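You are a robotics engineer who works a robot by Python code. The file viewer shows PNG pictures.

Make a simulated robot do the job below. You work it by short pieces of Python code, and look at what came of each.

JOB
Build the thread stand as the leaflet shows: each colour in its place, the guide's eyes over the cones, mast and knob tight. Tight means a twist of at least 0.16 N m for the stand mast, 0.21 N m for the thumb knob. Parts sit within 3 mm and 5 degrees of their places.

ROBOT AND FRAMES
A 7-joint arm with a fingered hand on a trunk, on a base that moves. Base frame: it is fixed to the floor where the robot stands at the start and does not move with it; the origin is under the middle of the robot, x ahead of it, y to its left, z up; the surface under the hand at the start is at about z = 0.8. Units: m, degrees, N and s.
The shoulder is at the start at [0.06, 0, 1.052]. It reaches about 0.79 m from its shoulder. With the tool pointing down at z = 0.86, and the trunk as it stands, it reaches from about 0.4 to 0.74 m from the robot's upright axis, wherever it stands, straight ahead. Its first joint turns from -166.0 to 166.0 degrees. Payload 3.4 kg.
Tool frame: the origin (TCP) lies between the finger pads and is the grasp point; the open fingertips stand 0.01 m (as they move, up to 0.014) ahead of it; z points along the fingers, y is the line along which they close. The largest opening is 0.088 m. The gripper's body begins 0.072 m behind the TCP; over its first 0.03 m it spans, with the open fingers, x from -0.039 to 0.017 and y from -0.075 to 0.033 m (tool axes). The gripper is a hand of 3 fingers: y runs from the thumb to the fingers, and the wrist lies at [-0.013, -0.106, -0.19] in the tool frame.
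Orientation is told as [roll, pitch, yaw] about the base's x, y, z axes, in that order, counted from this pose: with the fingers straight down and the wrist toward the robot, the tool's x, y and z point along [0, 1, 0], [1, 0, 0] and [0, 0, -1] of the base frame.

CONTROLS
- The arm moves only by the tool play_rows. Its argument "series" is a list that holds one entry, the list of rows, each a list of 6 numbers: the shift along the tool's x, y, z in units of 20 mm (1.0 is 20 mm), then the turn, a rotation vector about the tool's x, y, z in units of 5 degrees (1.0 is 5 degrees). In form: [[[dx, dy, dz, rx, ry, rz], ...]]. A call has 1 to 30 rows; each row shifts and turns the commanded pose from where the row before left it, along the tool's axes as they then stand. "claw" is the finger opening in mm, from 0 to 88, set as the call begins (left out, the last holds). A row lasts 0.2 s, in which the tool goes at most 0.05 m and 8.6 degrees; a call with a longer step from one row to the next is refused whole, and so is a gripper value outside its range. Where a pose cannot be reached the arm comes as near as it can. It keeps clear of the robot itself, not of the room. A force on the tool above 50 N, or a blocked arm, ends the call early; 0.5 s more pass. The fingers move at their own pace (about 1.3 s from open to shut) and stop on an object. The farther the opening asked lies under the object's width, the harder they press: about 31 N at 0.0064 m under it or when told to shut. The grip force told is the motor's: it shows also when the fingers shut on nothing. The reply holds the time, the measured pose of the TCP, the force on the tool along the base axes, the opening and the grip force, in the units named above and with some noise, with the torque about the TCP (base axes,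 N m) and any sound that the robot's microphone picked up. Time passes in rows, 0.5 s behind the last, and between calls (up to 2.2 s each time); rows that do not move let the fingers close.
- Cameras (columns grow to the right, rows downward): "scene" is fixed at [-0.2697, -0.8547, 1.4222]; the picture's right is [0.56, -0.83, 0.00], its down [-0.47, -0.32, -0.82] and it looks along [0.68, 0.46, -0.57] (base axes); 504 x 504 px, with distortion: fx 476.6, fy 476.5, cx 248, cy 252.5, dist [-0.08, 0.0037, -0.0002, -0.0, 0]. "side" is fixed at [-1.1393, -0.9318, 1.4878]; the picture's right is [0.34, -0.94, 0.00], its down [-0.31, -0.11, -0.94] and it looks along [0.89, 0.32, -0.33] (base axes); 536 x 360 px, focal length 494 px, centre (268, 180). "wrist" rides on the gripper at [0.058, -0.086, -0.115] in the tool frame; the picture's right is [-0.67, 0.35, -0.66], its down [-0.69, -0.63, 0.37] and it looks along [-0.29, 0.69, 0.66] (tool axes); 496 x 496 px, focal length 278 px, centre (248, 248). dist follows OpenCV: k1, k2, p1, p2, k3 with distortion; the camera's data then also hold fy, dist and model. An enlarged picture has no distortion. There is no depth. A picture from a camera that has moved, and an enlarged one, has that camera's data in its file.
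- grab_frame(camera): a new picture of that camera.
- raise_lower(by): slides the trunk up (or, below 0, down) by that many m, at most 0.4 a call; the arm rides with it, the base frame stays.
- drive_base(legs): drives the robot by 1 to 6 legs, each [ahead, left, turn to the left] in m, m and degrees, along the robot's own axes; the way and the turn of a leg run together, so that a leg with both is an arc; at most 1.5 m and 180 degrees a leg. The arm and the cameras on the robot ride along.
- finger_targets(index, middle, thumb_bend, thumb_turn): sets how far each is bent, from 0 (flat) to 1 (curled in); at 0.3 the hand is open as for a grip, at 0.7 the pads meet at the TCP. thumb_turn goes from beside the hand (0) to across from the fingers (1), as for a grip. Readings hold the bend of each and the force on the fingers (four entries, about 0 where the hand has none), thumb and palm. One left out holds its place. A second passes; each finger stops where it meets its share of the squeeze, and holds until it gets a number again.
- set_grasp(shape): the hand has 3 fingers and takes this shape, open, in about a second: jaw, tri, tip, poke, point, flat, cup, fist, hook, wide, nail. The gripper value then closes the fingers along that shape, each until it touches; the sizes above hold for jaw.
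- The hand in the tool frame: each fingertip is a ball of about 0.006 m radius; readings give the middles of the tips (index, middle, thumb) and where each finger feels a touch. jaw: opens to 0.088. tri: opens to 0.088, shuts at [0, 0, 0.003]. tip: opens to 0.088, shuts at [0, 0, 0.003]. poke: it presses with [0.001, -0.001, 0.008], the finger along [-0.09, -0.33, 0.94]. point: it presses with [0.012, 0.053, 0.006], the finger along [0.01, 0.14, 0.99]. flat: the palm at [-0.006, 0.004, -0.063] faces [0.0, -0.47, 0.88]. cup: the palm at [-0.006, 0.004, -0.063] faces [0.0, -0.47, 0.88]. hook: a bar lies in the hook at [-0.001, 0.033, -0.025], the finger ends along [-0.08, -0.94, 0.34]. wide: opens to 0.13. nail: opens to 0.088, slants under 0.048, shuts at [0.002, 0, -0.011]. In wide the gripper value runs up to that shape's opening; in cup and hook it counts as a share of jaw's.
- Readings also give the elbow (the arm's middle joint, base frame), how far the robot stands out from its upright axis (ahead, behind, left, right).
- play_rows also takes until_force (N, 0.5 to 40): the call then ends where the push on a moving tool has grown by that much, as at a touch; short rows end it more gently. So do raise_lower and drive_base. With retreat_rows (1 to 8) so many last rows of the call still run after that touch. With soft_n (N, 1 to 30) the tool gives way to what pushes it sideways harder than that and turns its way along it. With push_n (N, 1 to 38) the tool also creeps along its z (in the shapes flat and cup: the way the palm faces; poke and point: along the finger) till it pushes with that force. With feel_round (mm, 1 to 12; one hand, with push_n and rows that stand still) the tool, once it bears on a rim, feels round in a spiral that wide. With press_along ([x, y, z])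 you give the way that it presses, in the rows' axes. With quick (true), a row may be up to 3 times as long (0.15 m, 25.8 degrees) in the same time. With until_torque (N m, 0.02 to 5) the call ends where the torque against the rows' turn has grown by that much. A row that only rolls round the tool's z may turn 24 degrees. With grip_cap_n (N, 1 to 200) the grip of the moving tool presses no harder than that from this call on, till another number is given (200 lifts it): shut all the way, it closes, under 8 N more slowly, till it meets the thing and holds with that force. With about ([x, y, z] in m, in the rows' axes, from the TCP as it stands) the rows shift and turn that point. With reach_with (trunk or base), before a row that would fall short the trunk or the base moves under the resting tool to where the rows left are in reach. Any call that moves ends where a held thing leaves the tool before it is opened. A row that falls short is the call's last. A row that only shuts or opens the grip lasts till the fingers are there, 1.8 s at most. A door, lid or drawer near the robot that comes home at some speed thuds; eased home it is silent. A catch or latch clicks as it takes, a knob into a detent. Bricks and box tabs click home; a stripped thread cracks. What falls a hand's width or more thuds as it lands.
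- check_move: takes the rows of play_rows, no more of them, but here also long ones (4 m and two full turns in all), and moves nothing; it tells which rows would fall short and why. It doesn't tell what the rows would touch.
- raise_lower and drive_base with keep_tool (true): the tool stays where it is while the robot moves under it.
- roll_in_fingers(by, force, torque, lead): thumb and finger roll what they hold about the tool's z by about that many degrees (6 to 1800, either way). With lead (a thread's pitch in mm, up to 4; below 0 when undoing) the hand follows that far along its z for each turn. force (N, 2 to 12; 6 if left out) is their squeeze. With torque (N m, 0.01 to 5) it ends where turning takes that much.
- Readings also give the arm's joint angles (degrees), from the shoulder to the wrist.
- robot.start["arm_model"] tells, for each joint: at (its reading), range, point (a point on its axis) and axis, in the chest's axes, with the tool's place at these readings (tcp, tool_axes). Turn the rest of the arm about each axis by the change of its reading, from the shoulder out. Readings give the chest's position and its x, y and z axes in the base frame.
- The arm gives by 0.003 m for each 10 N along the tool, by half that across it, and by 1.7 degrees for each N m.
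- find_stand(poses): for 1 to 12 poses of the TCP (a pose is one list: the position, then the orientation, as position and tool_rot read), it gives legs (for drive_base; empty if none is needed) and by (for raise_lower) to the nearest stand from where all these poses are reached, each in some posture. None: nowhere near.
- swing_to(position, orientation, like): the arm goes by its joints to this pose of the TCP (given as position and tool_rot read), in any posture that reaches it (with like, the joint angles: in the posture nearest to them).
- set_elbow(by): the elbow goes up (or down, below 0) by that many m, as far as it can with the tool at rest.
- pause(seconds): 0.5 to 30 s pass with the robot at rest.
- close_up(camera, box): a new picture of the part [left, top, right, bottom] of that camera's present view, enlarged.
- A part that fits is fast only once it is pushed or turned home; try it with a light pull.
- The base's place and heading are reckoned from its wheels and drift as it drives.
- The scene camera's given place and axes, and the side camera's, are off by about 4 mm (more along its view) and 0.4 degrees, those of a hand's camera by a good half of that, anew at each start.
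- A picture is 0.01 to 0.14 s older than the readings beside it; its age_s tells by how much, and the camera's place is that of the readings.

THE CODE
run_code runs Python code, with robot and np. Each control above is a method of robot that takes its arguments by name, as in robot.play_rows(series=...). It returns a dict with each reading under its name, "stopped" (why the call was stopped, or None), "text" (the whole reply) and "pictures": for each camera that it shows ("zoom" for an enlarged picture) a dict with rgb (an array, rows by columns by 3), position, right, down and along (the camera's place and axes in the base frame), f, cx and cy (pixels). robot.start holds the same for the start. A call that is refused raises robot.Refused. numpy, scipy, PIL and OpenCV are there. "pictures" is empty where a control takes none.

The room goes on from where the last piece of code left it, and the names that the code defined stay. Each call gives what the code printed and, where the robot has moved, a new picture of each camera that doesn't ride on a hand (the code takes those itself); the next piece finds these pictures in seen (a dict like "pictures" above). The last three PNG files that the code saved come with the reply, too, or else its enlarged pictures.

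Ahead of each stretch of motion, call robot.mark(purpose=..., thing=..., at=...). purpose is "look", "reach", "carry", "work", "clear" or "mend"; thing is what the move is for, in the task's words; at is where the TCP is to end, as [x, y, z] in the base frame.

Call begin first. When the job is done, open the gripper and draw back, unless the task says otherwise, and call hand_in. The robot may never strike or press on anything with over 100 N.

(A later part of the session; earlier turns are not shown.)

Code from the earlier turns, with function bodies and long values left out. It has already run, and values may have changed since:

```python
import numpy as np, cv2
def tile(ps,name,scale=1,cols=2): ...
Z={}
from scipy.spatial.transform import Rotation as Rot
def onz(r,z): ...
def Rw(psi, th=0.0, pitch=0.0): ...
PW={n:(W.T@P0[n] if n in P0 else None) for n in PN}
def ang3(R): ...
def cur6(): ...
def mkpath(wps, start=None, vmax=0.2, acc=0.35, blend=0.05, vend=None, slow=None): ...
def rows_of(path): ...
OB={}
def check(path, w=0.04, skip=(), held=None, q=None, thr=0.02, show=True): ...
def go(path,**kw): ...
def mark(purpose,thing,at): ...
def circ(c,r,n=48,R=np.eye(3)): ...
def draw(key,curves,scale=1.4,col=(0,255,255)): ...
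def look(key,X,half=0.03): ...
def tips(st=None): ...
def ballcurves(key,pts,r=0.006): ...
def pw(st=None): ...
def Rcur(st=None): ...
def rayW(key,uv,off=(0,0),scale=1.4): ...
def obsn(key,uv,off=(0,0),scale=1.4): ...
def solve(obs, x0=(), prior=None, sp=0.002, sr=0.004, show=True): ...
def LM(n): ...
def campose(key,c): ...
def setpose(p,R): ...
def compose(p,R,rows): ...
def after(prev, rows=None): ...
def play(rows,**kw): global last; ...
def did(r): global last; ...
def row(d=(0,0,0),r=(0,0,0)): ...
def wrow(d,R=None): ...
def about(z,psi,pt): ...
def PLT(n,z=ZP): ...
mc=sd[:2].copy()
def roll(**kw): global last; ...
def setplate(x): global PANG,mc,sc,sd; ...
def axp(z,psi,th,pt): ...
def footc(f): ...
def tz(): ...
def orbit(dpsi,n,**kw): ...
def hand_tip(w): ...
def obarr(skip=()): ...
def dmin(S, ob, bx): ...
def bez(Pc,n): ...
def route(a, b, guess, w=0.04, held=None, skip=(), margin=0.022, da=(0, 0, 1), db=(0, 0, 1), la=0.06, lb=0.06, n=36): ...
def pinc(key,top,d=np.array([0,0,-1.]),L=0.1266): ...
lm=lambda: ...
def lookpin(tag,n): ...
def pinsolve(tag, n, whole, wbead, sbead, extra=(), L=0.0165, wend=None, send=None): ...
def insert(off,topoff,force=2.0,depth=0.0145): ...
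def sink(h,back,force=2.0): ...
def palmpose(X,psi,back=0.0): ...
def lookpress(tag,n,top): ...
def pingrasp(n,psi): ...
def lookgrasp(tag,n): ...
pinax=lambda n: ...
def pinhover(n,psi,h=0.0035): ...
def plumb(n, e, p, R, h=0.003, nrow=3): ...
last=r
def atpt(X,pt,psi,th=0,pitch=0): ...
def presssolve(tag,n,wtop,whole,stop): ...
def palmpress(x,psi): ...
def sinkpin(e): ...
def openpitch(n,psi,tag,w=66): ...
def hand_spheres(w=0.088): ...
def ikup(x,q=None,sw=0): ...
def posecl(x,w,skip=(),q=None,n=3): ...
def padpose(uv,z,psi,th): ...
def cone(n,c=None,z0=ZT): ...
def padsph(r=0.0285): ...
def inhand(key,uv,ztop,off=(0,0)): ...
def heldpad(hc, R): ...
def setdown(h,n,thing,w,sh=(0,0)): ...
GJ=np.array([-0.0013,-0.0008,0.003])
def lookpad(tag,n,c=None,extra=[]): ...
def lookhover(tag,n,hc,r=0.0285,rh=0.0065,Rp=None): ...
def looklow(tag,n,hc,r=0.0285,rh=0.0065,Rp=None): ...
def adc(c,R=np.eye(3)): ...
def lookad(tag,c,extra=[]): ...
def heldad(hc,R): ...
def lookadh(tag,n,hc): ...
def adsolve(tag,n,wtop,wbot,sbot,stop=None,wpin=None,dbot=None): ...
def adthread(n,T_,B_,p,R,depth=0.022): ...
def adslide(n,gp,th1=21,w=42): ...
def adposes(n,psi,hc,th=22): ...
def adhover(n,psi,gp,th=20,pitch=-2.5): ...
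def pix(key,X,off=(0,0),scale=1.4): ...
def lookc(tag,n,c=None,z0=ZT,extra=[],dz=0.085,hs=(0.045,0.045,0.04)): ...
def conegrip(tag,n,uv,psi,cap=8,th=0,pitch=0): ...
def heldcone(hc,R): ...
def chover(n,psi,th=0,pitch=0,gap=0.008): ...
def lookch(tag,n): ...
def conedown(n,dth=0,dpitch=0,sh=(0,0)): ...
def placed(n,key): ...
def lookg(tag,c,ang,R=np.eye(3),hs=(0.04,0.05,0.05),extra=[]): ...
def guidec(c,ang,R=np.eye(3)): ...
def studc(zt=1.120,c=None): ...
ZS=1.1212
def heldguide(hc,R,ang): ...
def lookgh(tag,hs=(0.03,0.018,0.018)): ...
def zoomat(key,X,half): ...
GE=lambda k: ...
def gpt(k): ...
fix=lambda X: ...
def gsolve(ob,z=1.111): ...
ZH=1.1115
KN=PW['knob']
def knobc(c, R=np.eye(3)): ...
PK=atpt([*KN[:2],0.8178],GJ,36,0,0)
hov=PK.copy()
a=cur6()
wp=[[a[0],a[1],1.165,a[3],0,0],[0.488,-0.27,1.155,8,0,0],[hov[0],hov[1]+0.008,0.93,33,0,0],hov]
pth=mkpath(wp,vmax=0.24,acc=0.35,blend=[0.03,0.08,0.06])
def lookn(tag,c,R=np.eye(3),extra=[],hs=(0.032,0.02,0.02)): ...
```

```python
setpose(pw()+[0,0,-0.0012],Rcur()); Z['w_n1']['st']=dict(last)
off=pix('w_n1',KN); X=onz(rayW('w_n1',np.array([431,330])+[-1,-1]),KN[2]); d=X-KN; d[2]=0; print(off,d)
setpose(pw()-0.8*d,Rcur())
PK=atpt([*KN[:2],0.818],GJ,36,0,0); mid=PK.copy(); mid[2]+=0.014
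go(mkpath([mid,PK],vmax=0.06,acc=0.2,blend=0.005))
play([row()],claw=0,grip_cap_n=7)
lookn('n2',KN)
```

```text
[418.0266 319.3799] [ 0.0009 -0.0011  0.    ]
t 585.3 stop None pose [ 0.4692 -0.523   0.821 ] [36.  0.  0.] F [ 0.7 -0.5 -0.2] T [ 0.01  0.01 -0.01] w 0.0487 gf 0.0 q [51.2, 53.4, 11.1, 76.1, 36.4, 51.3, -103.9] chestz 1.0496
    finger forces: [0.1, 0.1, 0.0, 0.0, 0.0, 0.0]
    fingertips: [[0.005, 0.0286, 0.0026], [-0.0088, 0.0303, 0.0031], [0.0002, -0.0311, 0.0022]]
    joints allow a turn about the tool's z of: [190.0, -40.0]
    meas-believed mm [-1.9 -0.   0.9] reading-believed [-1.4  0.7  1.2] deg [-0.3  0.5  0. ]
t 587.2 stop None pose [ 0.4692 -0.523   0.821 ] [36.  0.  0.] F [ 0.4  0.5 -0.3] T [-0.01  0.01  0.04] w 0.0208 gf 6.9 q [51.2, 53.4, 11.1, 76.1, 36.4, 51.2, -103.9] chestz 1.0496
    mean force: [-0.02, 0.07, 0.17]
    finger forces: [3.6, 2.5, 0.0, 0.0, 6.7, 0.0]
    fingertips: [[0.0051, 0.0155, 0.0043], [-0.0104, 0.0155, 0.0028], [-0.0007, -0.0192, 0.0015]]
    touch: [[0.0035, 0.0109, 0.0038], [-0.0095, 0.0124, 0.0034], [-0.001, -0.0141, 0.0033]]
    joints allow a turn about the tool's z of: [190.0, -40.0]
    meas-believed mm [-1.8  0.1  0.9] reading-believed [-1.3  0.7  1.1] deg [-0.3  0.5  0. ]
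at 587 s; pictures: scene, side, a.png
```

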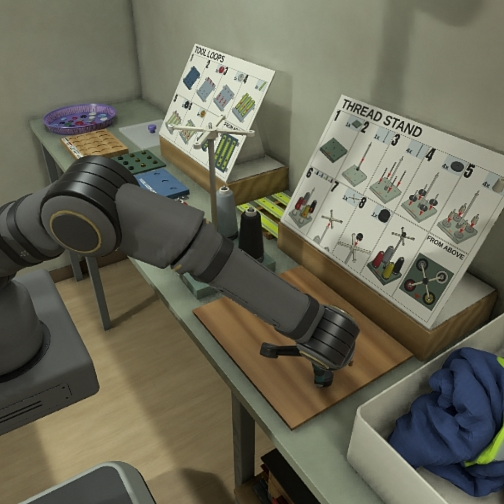

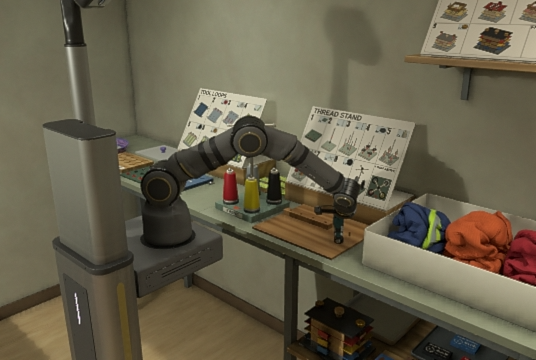

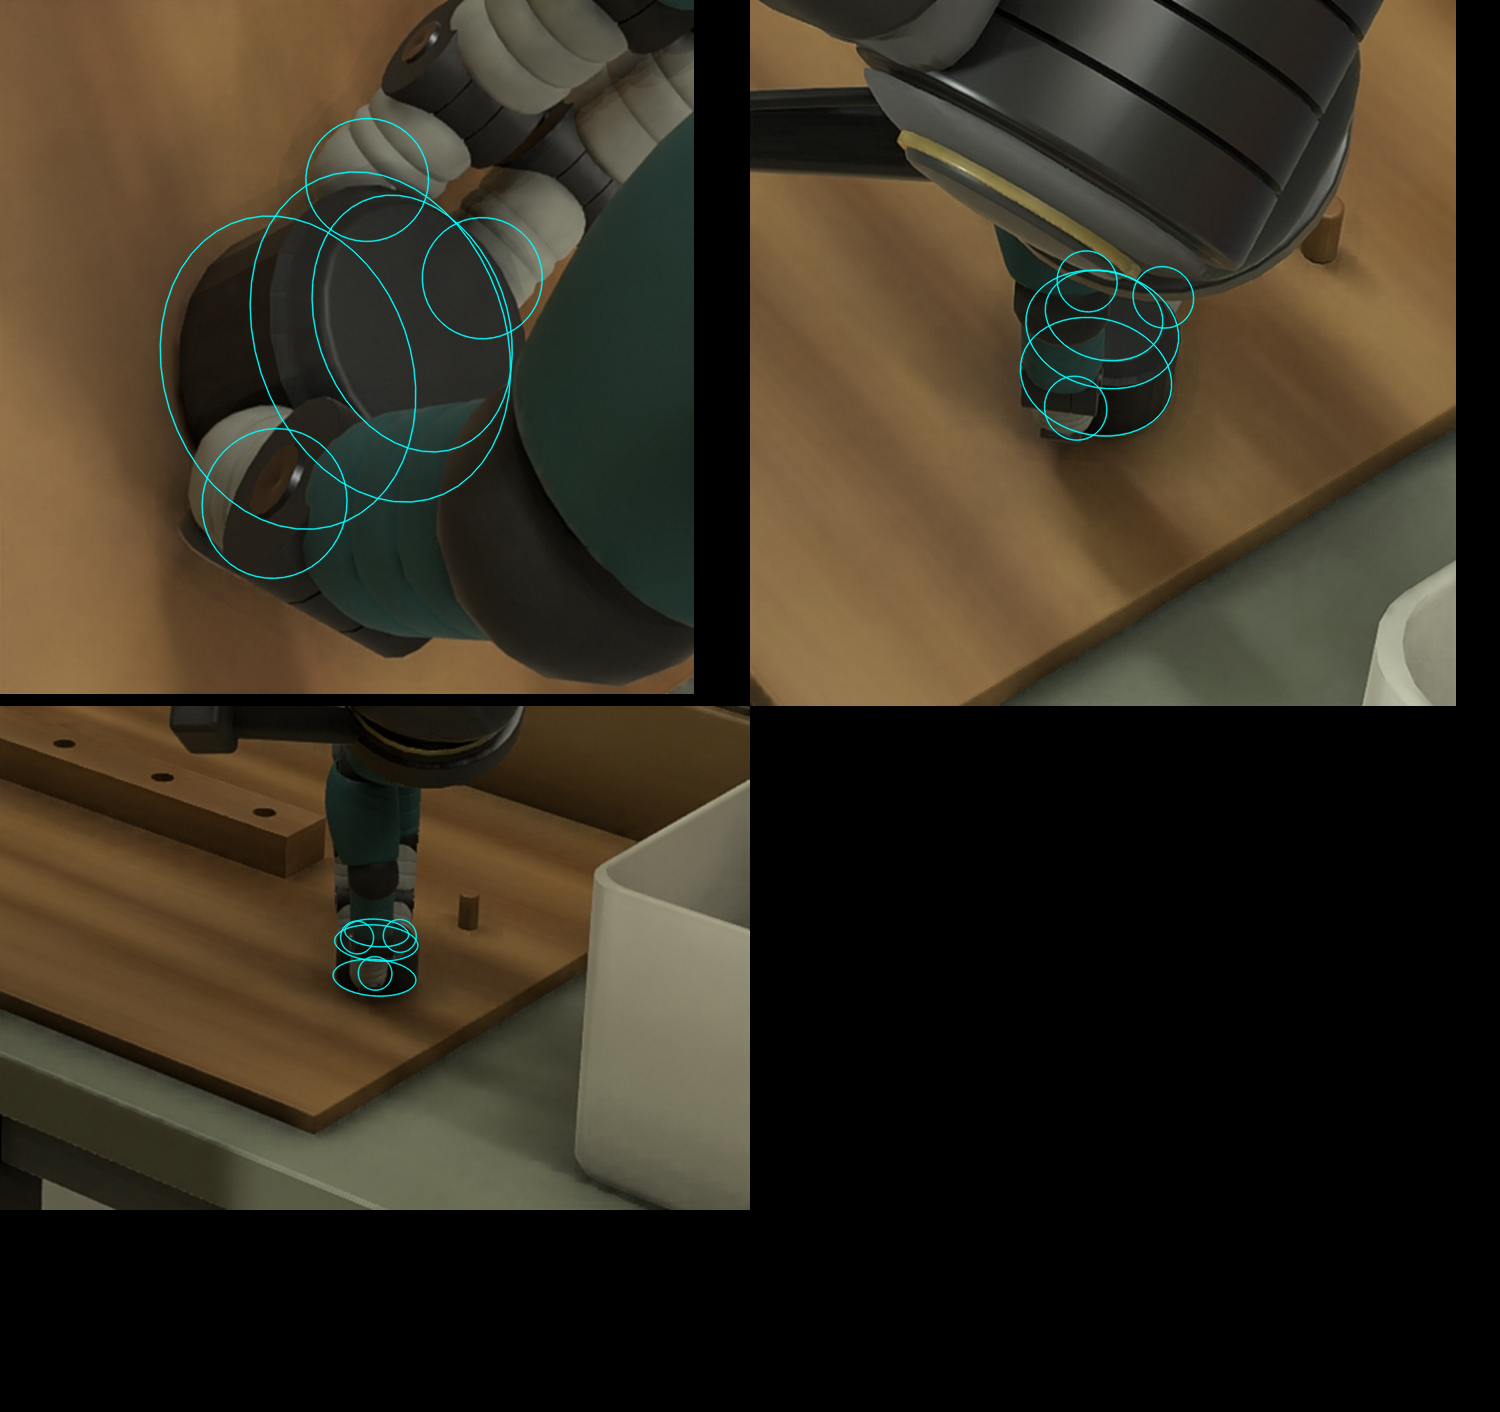

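```python
X=onz(rayW('w_n2',pix('w_n2',KN)+[14,-1]),KN[2]); hc=Rcur().T@(X-pw()); print(hc); OB.pop('knob',None)
a=cur6(); H=atpt([*mc,ZS+0.005+0.0183],hc,55,0,0); print(H)
wp=[[a[0],a[1],0.875,36,0,0],[0.48,-0.40,1.08,42,0,0],[0.49,-0.25,1.172,50,0,0],[H[0],H[1]-0.006,H[2]+0.026,55,0,0],H]
pth=mkpath(wp,vmax=0.22,acc=0.27,blend=[0.03,0.08,0.06,0.02],slow=(0.008,0.04)); q=check(pth,w=0.026,held=[[*(Rcur()@hc-[0,0,0.009]),0.016]],skip=('tray','table'),thr=0.03); print(np.round(pth,3))
mark('carry','thumb knob',[H[0],H[1],1.124]); go(pth)
def looknh(tag):
    c=pw()+Rcur()@hc; lookn(tag,c,extra=[circ(np.r_[mc,ZS],0.002),circ(np.r_[mc,ZS-0.002],0.003),circ(np.r_[mc,ZH],0.0135),circ(np.r_[mc,ZH],0.0034)],hs=(0.04,0.02,0.02))
looknh('n3')
```

```text
[-0.0025  0.0004 -0.0058]
[ 0.4911 -0.1312  1.1387 55.      0.      0.    ]
rows 19 ikerr 0.0 qend [ 24  16  36  77  18  65 -51] margin 40.0 {'H:mtop': (-1, 18), 'H:ghub': (8, 18), 'H:g2_0.02': (13, 18), 'H:g1_0.02': (13, 18), 'H:g0_0.02': (13, 18), 'H:g3_0.02': (13, 18), 'mtop': (16, 18), 'ghub': (18, 18), 'g0_0.02': (19, 18), 'H:g0_0.03': (19, 18), 'H:g2_0.03': (19, 18), 'H:g3_0.03': (19, 18), 'H:g1_0.03': (19, 18), 'g0_0.03': (19, 18), 'g2_0.02': (20, 18), 'peg': (20, 0), 'g2_0.03': (20, 18), 'g1_0.02': (22, 18), 'g0_0.04': (23, 18), 'g2_0.04': (24, 18), 'H:mcol': (25, 18), 'g1_0.03': (26, 18), 'g3_0.02': (26, 18), 'H:g2_0.04': (27, 18), 'H:g1_0.04': (27, 18), 'H:g3_0.04': (27, 18), 'H:g0_0.04': (27, 18), 'H:mast': (29, 18), 'g0_0.05': (29, 18), 'g2_0.05': (30, 18)}
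[[ 0.469 -0.523  0.821 36.     0.     0.   ]
 [ 0.469 -0.523  0.826 36.     0.     0.   ]
 [ 0.469 -0.523  0.842 36.     0.     0.   ]
 [ 0.469 -0.521  0.867 36.109  0.     0.   ]
 [ 0.47  -0.508  0.9   36.743  0.     0.   ]
 [ 0.472 -0.486  0.937 37.807  0.     0.   ]
 [ 0.474 -0.464  0.973 38.876  0.     0.   ]
 [ 0.476 -0.442  1.01  39.946  0.     0.   ]
 [ 0.478 -0.418  1.045 41.131  0.     0.   ]
 [ 0.48  -0.39   1.077 42.567  0.     0.   ]
 [ 0.483 -0.358  1.104 44.235  0.     0.   ]
 [ 0.485 -0.323  1.127 46.091  0.     0.   ]
 [ 0.487 -0.287  1.148 48.     0.     0.   ]
 [ 0.489 -0.248  1.163 49.958  0.     0.   ]
 [ 0.49  -0.207  1.169 51.885  0.     0.   ]
 [ 0.491 -0.173  1.167 53.418  0.     0.   ]
 [ 0.491 -0.149  1.164 54.481  0.     0.   ]
 [ 0.491 -0.136  1.153 54.952  0.     0.   ]
 [ 0.491 -0.132  1.143 55.     0.     0.   ]
 [ 0.491 -0.131  1.139 55.     0.     0.   ]]
t 592.0 stop None pose [ 0.4911 -0.1312  1.1387] [55.  0.  0.] F [-0.2 -0.6  0.4] T [-0.01 -0.01  0.01] w 0.0211 gf 7.3 q [15.2, 15.7, 24.8, 74.7, 22.0, 66.6, -52.2] chestz 1.0503
    finger forces: [3.7, 2.8, 0.1, 0.1, 6.6, 0.0]
    fingertips: [[0.0065, 0.0147, 0.0025], [-0.0104, 0.0155, 0.0028], [-0.0007, -0.0192, 0.0015]]
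    touch: [[0.0028, 0.0108, 0.0032], [-0.0089, 0.0124, 0.0031], [-0.0011, -0.0157, 0.0028]]
    joints allow a turn about the tool's z of: [140.0, -50.0]
    meas-believed mm [1.8 0.1 2.5] reading-believed [2.9 1.8 2.1] deg [0.1 0.2 0.2]
at 592 s; pictures: scene, side, a.png
```

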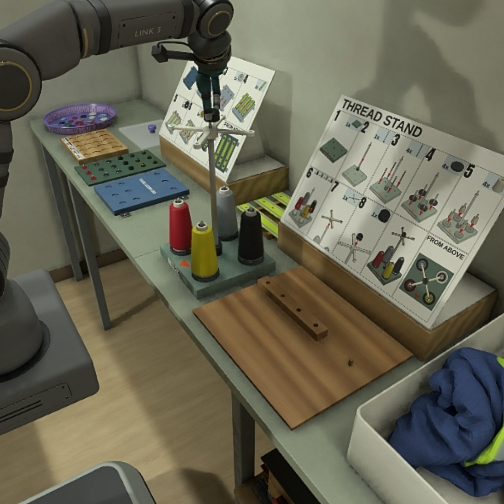

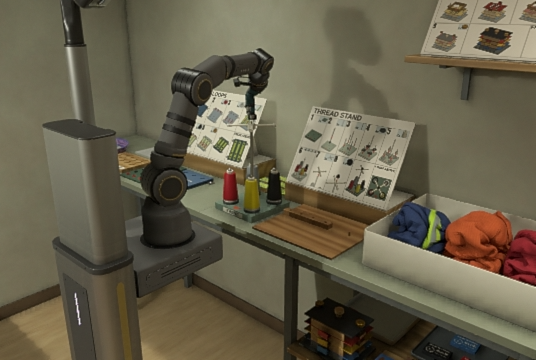

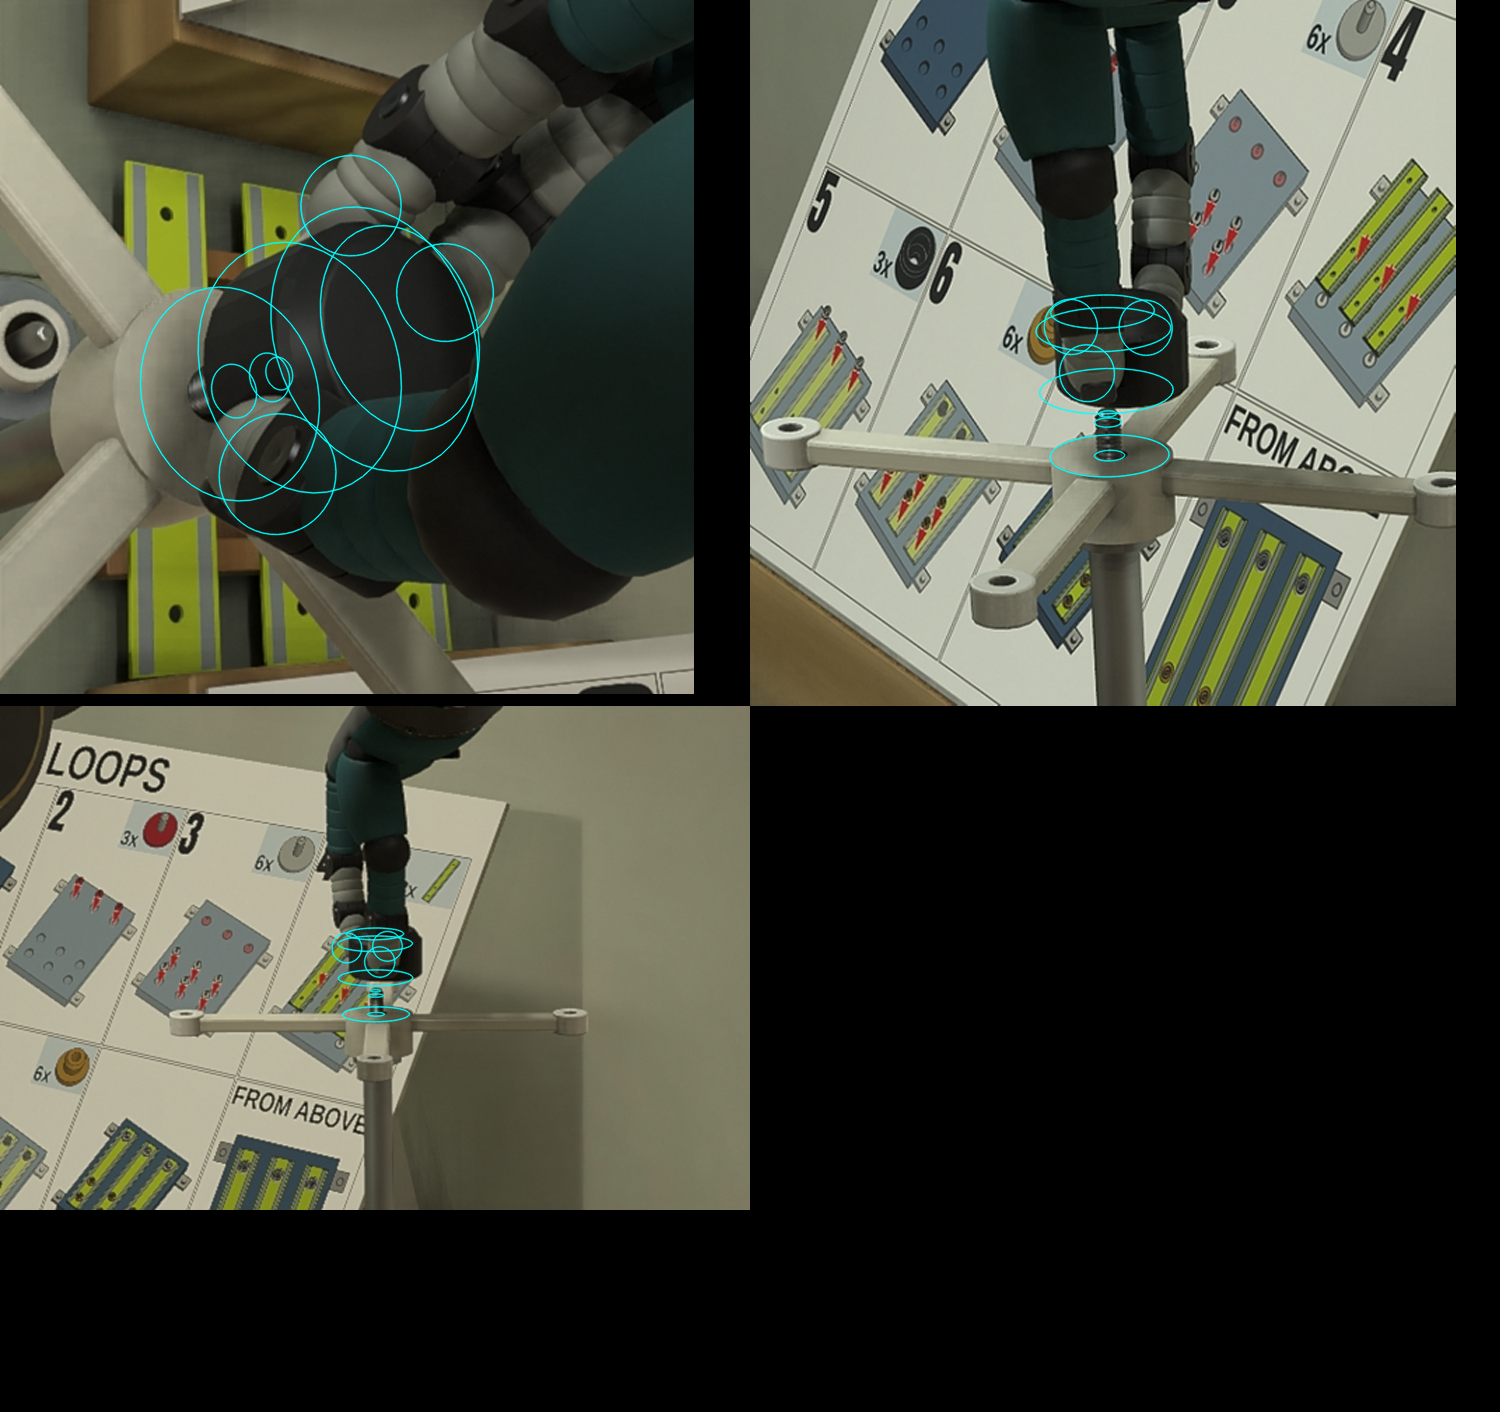

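```python
c=pw()+Rcur()@hc; Hc=np.r_[mc,ZH]
look('w2_n3',Hc,0.105); look('w_n3b',c-[0,0,0.016],0.03)
def crop(key,X,curves,r=110,f=3,gain=1.6):
    im=draw(key,curves)['rgb']; u=pix(key,X).astype(int); im=np.clip(im.astype(float)*gain,0,255).astype(np.uint8)
    return {'rgb':cv2.resize(im[u[1]-r:u[1]+r,u[0]-r:u[0]+r],None,fx=f,fy=f,interpolation=cv2.INTER_CUBIC)},u-r
def bright(p,g=1.6): return {'rgb':np.clip(255*(p['rgb']/255.)**(1/g),0,255).astype(np.uint8)}
s1,o1=crop('s_n3',c-[0,0,0.018],[],r=110); d1,o2=crop('d_n3',c-[0,0,0.018],[],r=66,f=5); print(o1,o2)
tile([draw('w2_n3',guidec(Hc,43.6)),bright(draw('w_n3b',[])),s1,d1],'a.png')
```

```text
[246 280] [309 205]
at 592 s; pictures: a.png
```

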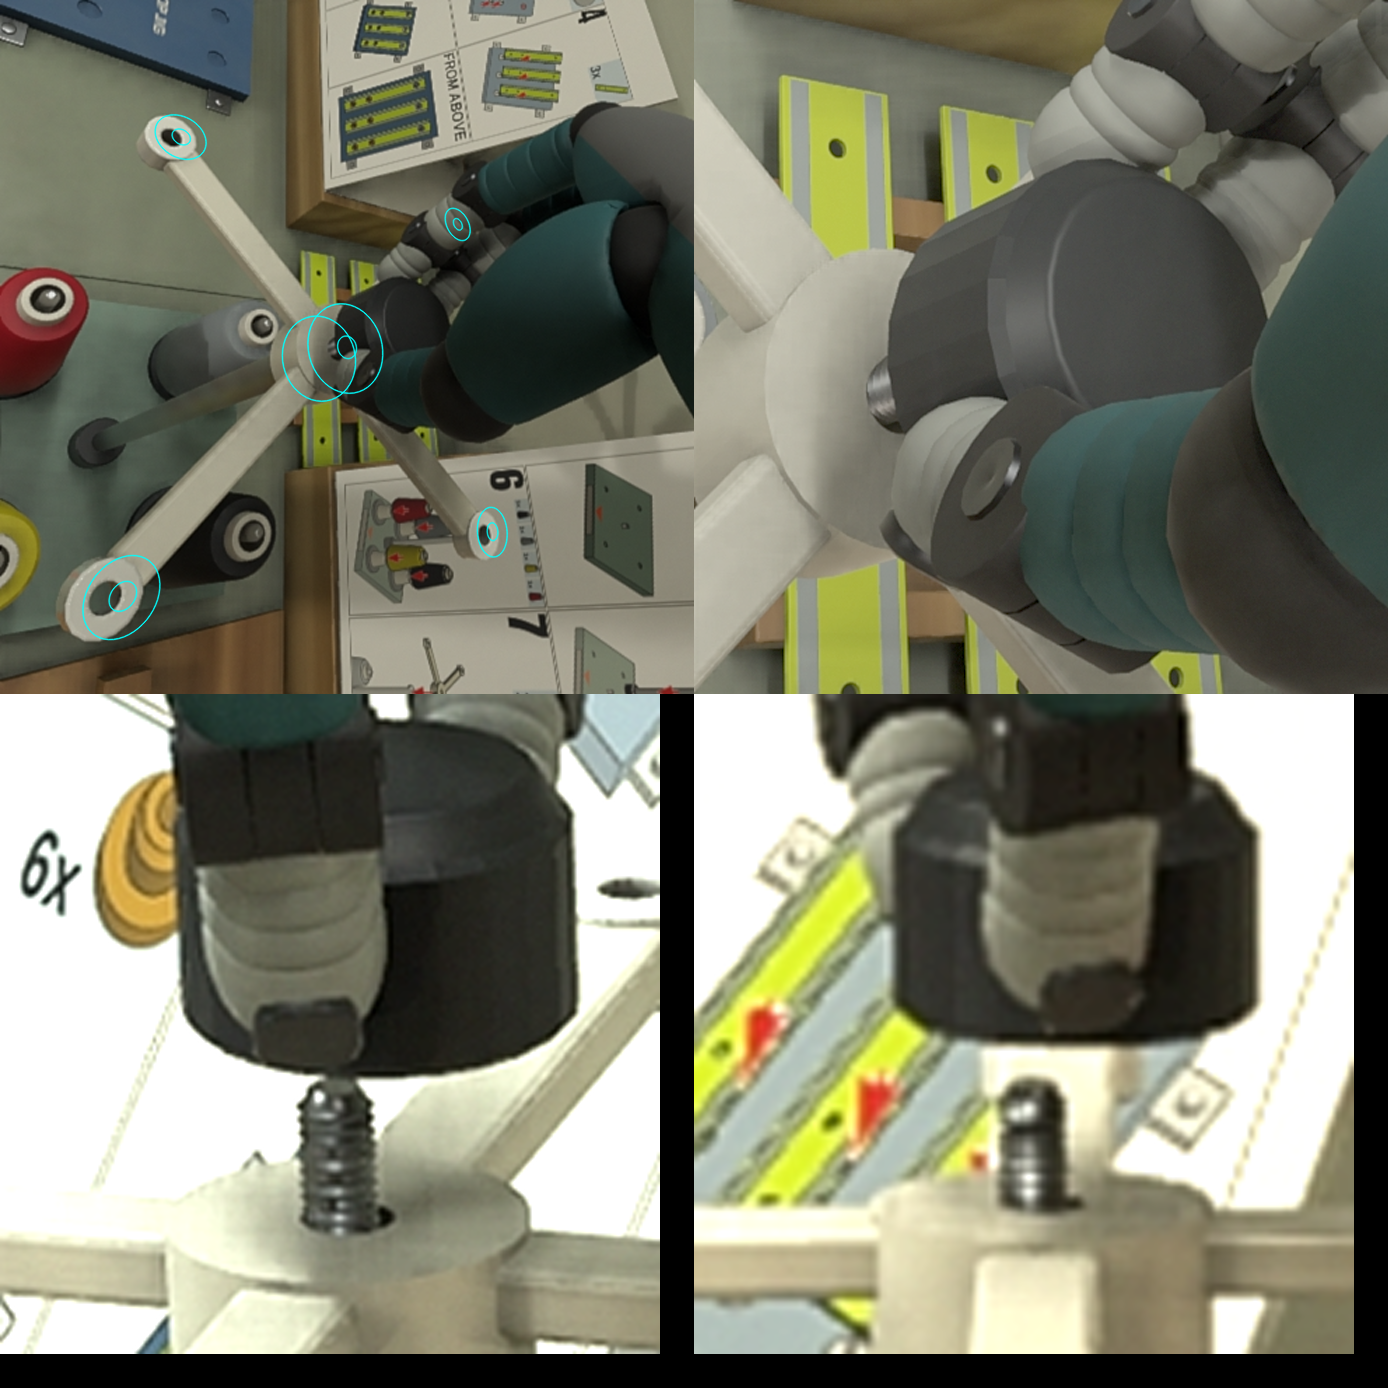

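```python
def kpt(dz,r,i):
    def f(x,p,R):
        Rk=Rot.from_rotvec([x[9],x[10],0]).as_matrix(); t=x[11+i] if r else 0
        return x[6:9]+Rk@[r*np.cos(t),r*np.sin(t),-dz]
    return f
ob=[(obsn('s_n3',(790,428),(750,0)),gpt(1),2e-4),(obsn('s_n3',(1003,581),(750,0)),gpt(2),2e-4),(obsn('s_n3',(1440,486),(750,0)),gpt(3),2e-4),(obsn('s_n3',(1209,345),(750,0)),gpt(0),2e-4),
    (obsn('d_n3',(185,1014),(0,706)),gpt(1),5e-4),(obsn('d_n3',(570,1013),(0,706)),gpt(3),5e-4),(obsn('d_n3',(374,1058),(0,706)),gpt(2),5e-4),
    (obsn('w2_n3',(172,137)),gpt(1),3e-4),(obsn('w2_n3',(105,598)),gpt(2),3e-4),(obsn('w2_n3',(485,535)),gpt(3),3e-4),
    (obsn('s_n3',(o1[0]+381/3,o1[1]+315/3)),kpt(0.018,0,0),1.5e-4),(obsn('d_n3',(o2[0]+(1075.5-694)/5,o2[1]+(1006-694)/5)),kpt(0.018,0,0),3e-4),
    (obsn('s_n3',(o1[0]+374/3,o1[1]+(820-694)/3)),kpt(0.004,0,0),2.5e-4)]
t0=[]; c0=c+[0.0025,-0.002,0.0013]
for dz,r,pts in((0,0.0115,[(1062,225),(1051,280),(1057,340),(1078,390),(1200,200),(1245,260),(1263,320)]),(0.004,0.0147,[(1000,280),(1003,340)]),(0.018,0.0147,[(920,250),(895,295),(888,345),(893,400)])):
    for uv in pts:
        e=onz(rayW('w_n3b',uv,(694,0)),c[2]-dz)-c; ob.append((obsn('w_n3b',uv,(694,0)),kpt(dz,r,len(t0)),3e-4)); t0.append(np.arctan2(e[1],e[0]))
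x,p,R=solve(ob,np.r_[mc,ZH,0,0,np.radians(43.6),c0,0,0,t0],prior=lambda x,p,R:np.r_[x[3:5]/0.004,x[9:11]/0.04,(x[:2]-mc)/0.0006],sp=0.004,sr=0.004)
Rk=Rot.from_rotvec([x[9],x[10],0]).as_matrix(); B_=x[6:9]-Rk@[0,0,0.018]
print('guide',np.round((x[:3]-np.r_[mc,ZH])*1000,1),np.round(np.degrees(x[3:6]),2)); print('knob bottom',np.round((B_-np.r_[mc,ZS])*1000,1),'tilt',np.round(np.degrees(x[9:11]),1))
for k,o,f,uv in(('s_n3',o1,3,(336,1088-694)),('d_n3',o2,5,(1031-694,1085-694))): print(k,pix(k,np.r_[mc,ZS]),o+np.array(uv)/f)
```

```text
hand err mm [ 2.8 -0.5  1.5] deg [ 0.17  0.18 -0.09] res [ 0.2 -0.2 -0.4  0.1  0.7 -0.3 -0.4  0.2  0.4  0.1 -0.6  0.3 -0.4  0.3 -0.1 -0.1  0.  -0.1 -0.3  0.   0.  -0.1 -0.2  0.2 -0.1  0.1  0.4  0.2  0.3  0.   0.3
 -0.1  0.3 -0.2 -0.2  0.2  0.1 -0.   0.3 -0.1 -0.7 -0.1 -0.7  0.1  0.   0.   0.1  0.   0.   0.   0.1 -0. ]
guide [ 0.2 -0.6  0.2] [ 0.05  0.08 43.1 ]
knob bottom [ 3.1 -2.1  6.7] tilt [-1.1  0.7]
s_n3 [357.5626 413.8718] [358.     411.3333]
d_n3 [375.6941 284.7483] [376.4 283.2]
at 592 s; pictures: none, as the robot has not moved
```

```python
setpose(p,R); hc=R.T@(x[6:9]-p); hb=R.T@(B_-p); print(hc,hb)
R1=Rot.from_rotvec([-0.5*x[9],-0.5*x[10],0]).as_matrix()@R
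ST=np.array([mc[0]+0.0001,mc[1]-0.0002]); a=cur6(); b=np.r_[np.r_[ST,ZS+0.0012]-R1@hb,ang3(R1)]; m=b.copy(); m[2]+=0.003
go(np.array([a,(a+m)/2,m,b]))
def lookk(tag):
    c=pw()+Rcur()@hc; X=np.r_[mc,ZS]
    for k in 'sd': look(k+'_'+tag,X,0.02)
    look('w_'+tag,X,0.035); look('w2_'+tag,np.r_[mc,ZH],0.105)
    kc=lambda c:[circ(c,0.0115),circ(c-[0,0,0.004],0.0147),circ(c-[0,0,0.018],0.0147)]
    ex=[circ(np.r_[ST,ZH],0.003),circ(np.r_[mc+[0.0002,-0.0006],ZH],0.0135)]
    s1,o1=crop('s_'+tag,X,kc(c)+ex,r=110); d1,o2=crop('d_'+tag,X,kc(c)+ex,r=66,f=5)
    tile([draw('w2_'+tag,guidec(np.r_[mc+[0.0002,-0.0006],ZH],43.1)),bright(draw('w_'+tag,kc(c)+ex)),s1,d1],'a.png'); return o1,o2
o1,o2=lookk('n4')
```

```text
[-0.0037 -0.0003 -0.0057] [-0.0038 -0.0008  0.0123]
t 593.0 stop None pose [ 0.4907 -0.1299  1.1347] [54.9  0.3 -0.7] F [ 0.3 -0.4 -0.4] T [-0.01 -0.    0.  ] w 0.0211 gf 6.9 q [16.0, 14.3, 24.9, 77.8, 23.5, 65.0, -53.5] chestz 1.0503
    finger forces: [3.8, 2.8, 0.0, 0.0, 6.6, 0.1]
    fingertips: [[0.0065, 0.0147, 0.0025], [-0.0104, 0.0155, 0.0028], [-0.0007, -0.0192, 0.0015]]
    touch: [[0.0022, 0.011, 0.0031], [-0.0086, 0.0116, 0.0029], [-0.0005, -0.015, 0.0027]]
    joints allow a turn about the tool's z of: [140.0, -50.0]
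    meas-believed mm [-1.2  1.1  1.1] reading-believed [-1.4 -0.   1.1] deg [ 0.1 -0.   0.4]
at 593 s; pictures: scene, side, a.png
```

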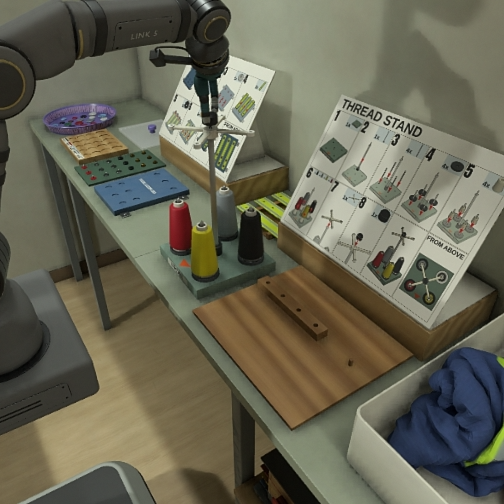

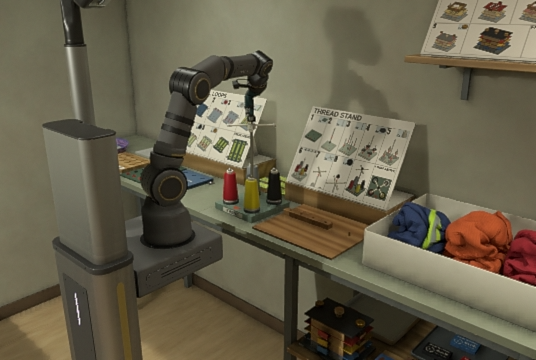

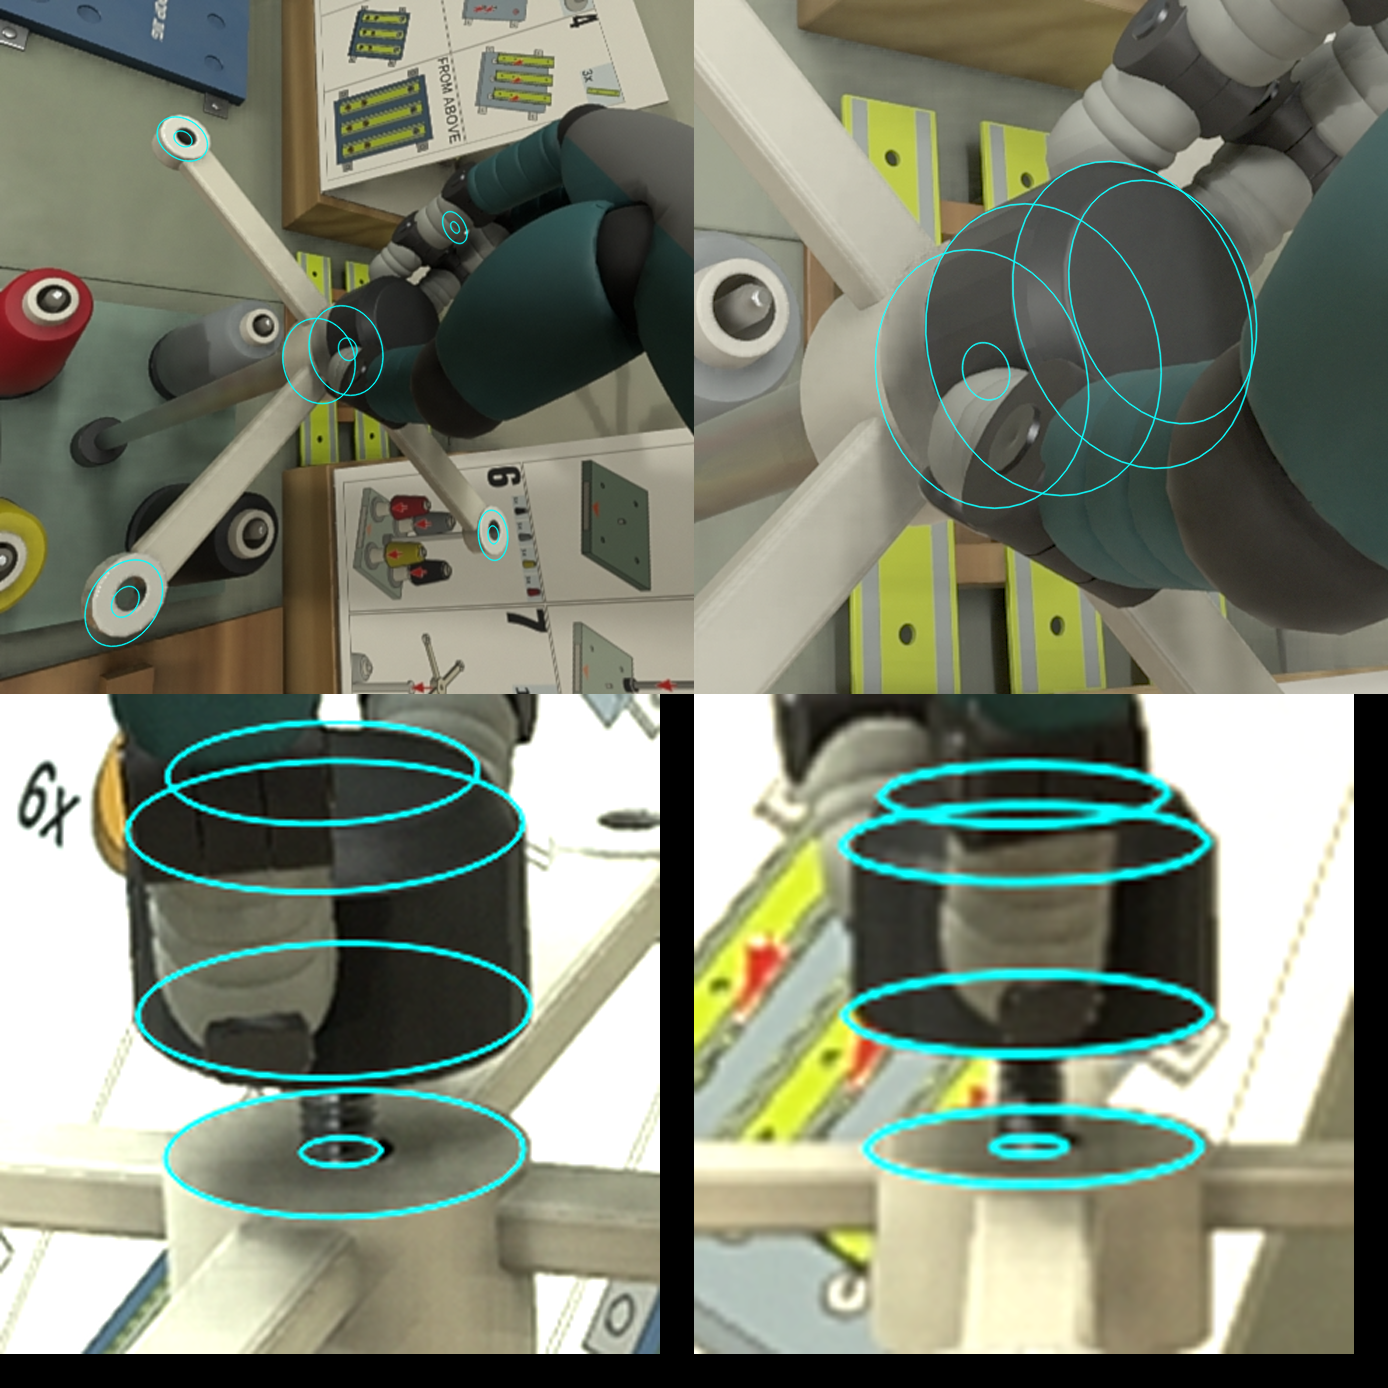

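```python
z0=pw()[2]; play([wrow([0,0,-0.001])]*11,until_force=2.5); print('down',(z0-pw()[2])*1000,'bottom above hub',((pw()+Rcur()@hb)[2]-ZH)*1000); o1,o2=lookk('n5')
```

```text
t 595.0 stop stopped in row 8: the force on the tool changed by as much as was asked; the commanded pose now lies on the row's line, as far along as the tool got pose [ 0.4921 -0.1301  1.1288] [54.9  0.2 -0.8] F [ 0.1  1.6 -1.6] T [ 0.03 -0.01 -0.04] w 0.0211 gf 7.0 q [16.0, 14.3, 25.0, 78.7, 23.7, 64.1, -54.0] chestz 1.0503
    finger forces: [4.2, 3.5, 0.0, 0.0, 6.4, 0.1]
    fingertips: [[0.0065, 0.0147, 0.0025], [-0.0104, 0.0155, 0.0028], [-0.0007, -0.0192, 0.0015]]
    touch: [[0.0034, 0.0107, 0.0025], [-0.0089, 0.0108, 0.0032], [-0.0012, -0.0137, 0.0023]]
    joints allow a turn about the tool's z of: [140.0, -50.0]
    stopped in row 8: the force on the tool changed by as much as was asked; the commanded pose now lies on the row's line, as far along as the tool got
    meas-believed mm [-1.2  1.1  1.1] reading-believed [-0.8  1.7  0.7] deg [ 0.1 -0.   0.4]
down 5.9423633897592865 bottom above hub 4.95926698642335
at 595 s; pictures: scene, side, a.png
```

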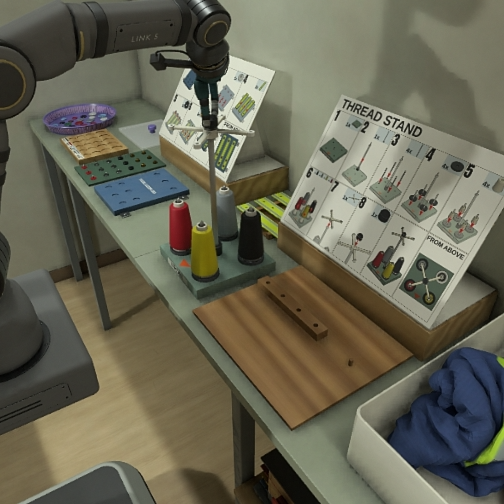

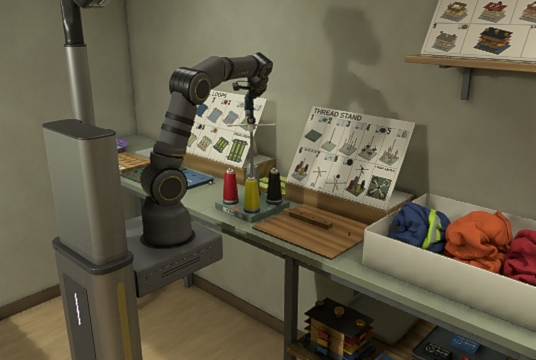

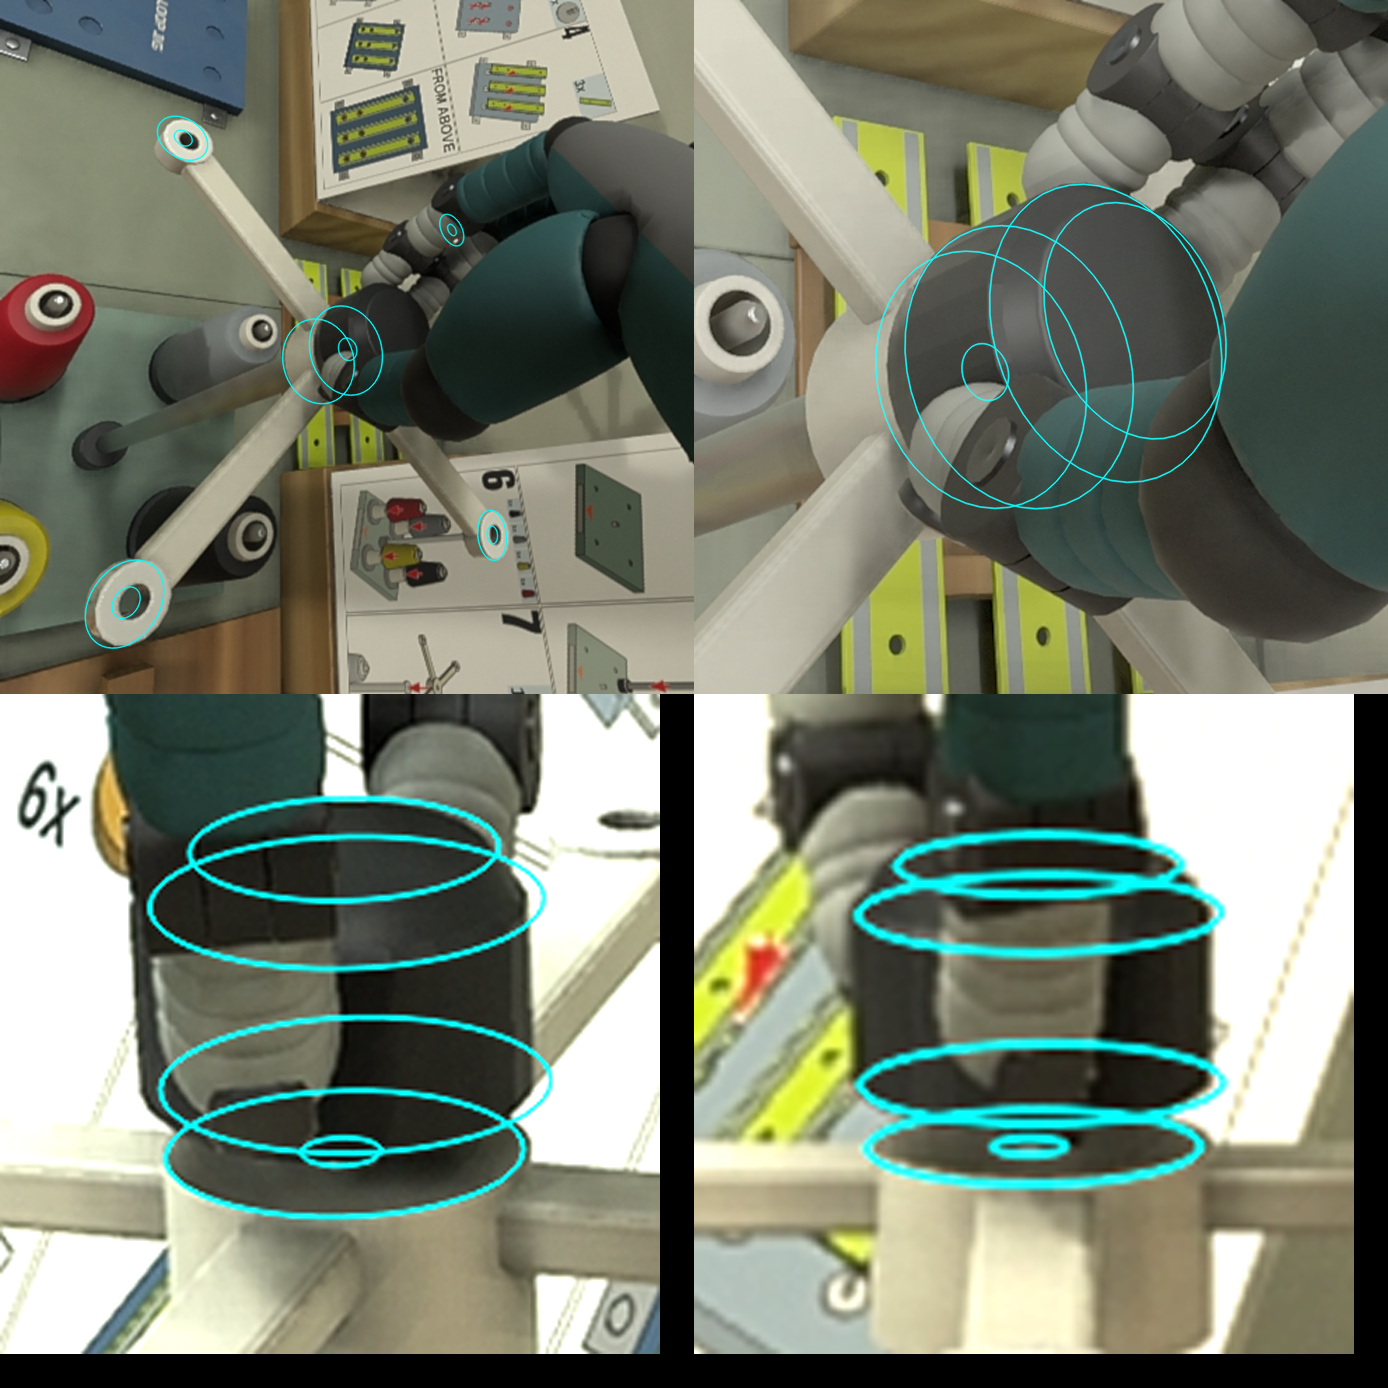

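```python
setpose(np.r_[0.4907,-0.1299,pw()[2]-0.0004],Rcur())
r=robot.pause(seconds=0.6); print(r['text'])
```

```text
clock: 595.6
position: [0.4031, -0.3088, 1.1298]
tool_rot: [0.3, -0.4, 32.2]
ft_force: [0.9, 0.6, -0.7]
mean force: [0.85, 1.1, -0.99]
ft_torque: [0.0, 0.01, -0.03]
gripper_width: 0.0198
gripper_force: 7.5
shape: jaw
bend: [0.62, 0.61, 0.6, 1.0]
finger forces: [4.4, 3.4, 0.0, 0.0, 6.4, 0.1]
fingertips: [[0.0051, 0.0146, 0.0032], [-0.0078, 0.0157, 0.0029], [0.0001, -0.0176, 0.0038]]
touch: [[0.0033, 0.0114, 0.0046], [-0.0083, 0.0117, 0.0032], [0.0001, -0.0144, 0.0026]]
joint angles: [16.0, 14.3, 24.9, 78.7, 23.7, 64.1, -54.0]
elbow: [0.0195, -0.2992, 1.294]
trunk travel left (down, up): [-0.523, 0.067]
robot x, y, heading: [-0.1216, -0.2237, -22.8]
stands out: [0.555, 0.273, 0.263, 0.265]
chest position: [-0.1202, -0.2233, 1.0503]
chest axes: [[0.921, -0.3897, 0.0002], [0.3897, 0.921, -0.0008], [0.0001, 0.0008, 1.0]]
at 596 s; pictures: scene, side
```

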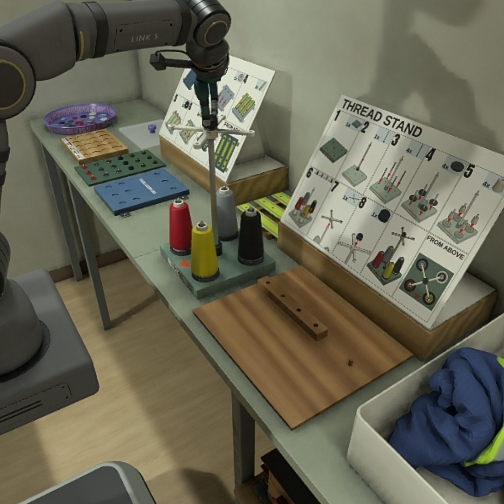

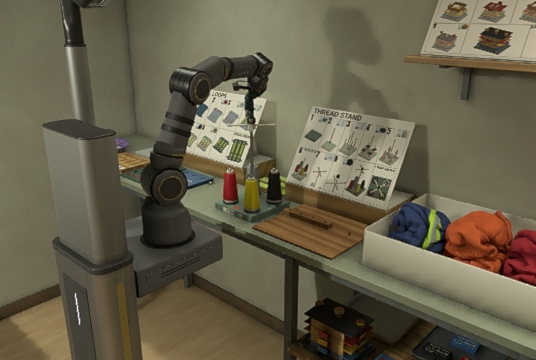

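```python
def arc(dpsi,n,dz=0.0,sh=(0,0),ax=None):
    c0=cur6(); ax=ST if ax is None else ax; A=np.r_[ax,c0[2]]; pt=Rcur().T@(A-c0[:3])
    w=np.minimum(1,np.minimum(np.arange(n)+0.5,n-np.arange(n)-0.5)/2.0); s=np.r_[0,np.cumsum(w)]/w.sum()
    return np.array([[*(A+np.r_[np.array(sh)*min(1,3*t),dz*t]-Rw(c0[3]+dpsi*t,*c0[4:])@pt),c0[3]+dpsi*t,*c0[4:]] for t in s])
pth=arc(-120,15,dz=-0.0009,sh=(0.0001,0.0005)); check(pth,w=0.022,skip=list(OB)); print(np.round(np.diff(pth[:,3]),1))
mark('work','thumb knob',pth[-1])
rows=rows_of(pth)+[row(),row()]
prev=dict(last); play(rows,until_force=5,until_torque=0.12)
o1,o2=lookk('n6')
```

```text
rows 15 ikerr 0.0 qend [-26  27   4  61 -39  94  92] margin 21.0 {}
[-2.3 -6.9 -9.2 -9.2 -9.2 -9.2 -9.2 -9.2 -9.2 -9.2 -9.2 -9.2 -9.2 -6.9 -2.3]
t 599.2 stop None pose [ 0.4972 -0.131   1.1275] [-65.1   0.2  -0.8] F [-0.5 -0.7  1.4] T [0.03 0.01 0.04] w 0.02 gf 7.2 q [-19.2, 27.8, 14.8, 59.3, -44.6, 97.1, 93.5] chestz 1.0503
    mean force: [-0.49, -0.19, 0.94]
    finger forces: [4.5, 3.8, 0.0, 0.0, 6.5, 0.0]
    fingertips: [[0.0053, 0.0141, 0.0023], [-0.0078, 0.0157, 0.0029], [-0.0002, -0.0187, 0.0037]]
    touch: [[0.0029, 0.0116, 0.0023], [-0.0084, 0.0124, 0.0032], [-0.0012, -0.0139, 0.0028]]
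    joints allow a turn about the tool's z of: [20.0, -170.0]
    meas-believed mm [-1.1  1.   2.4] reading-believed [-0.7  1.4  1.9] deg [-0.2 -0.1  0.2]
at 599 s; pictures: scene, side, a.png
```

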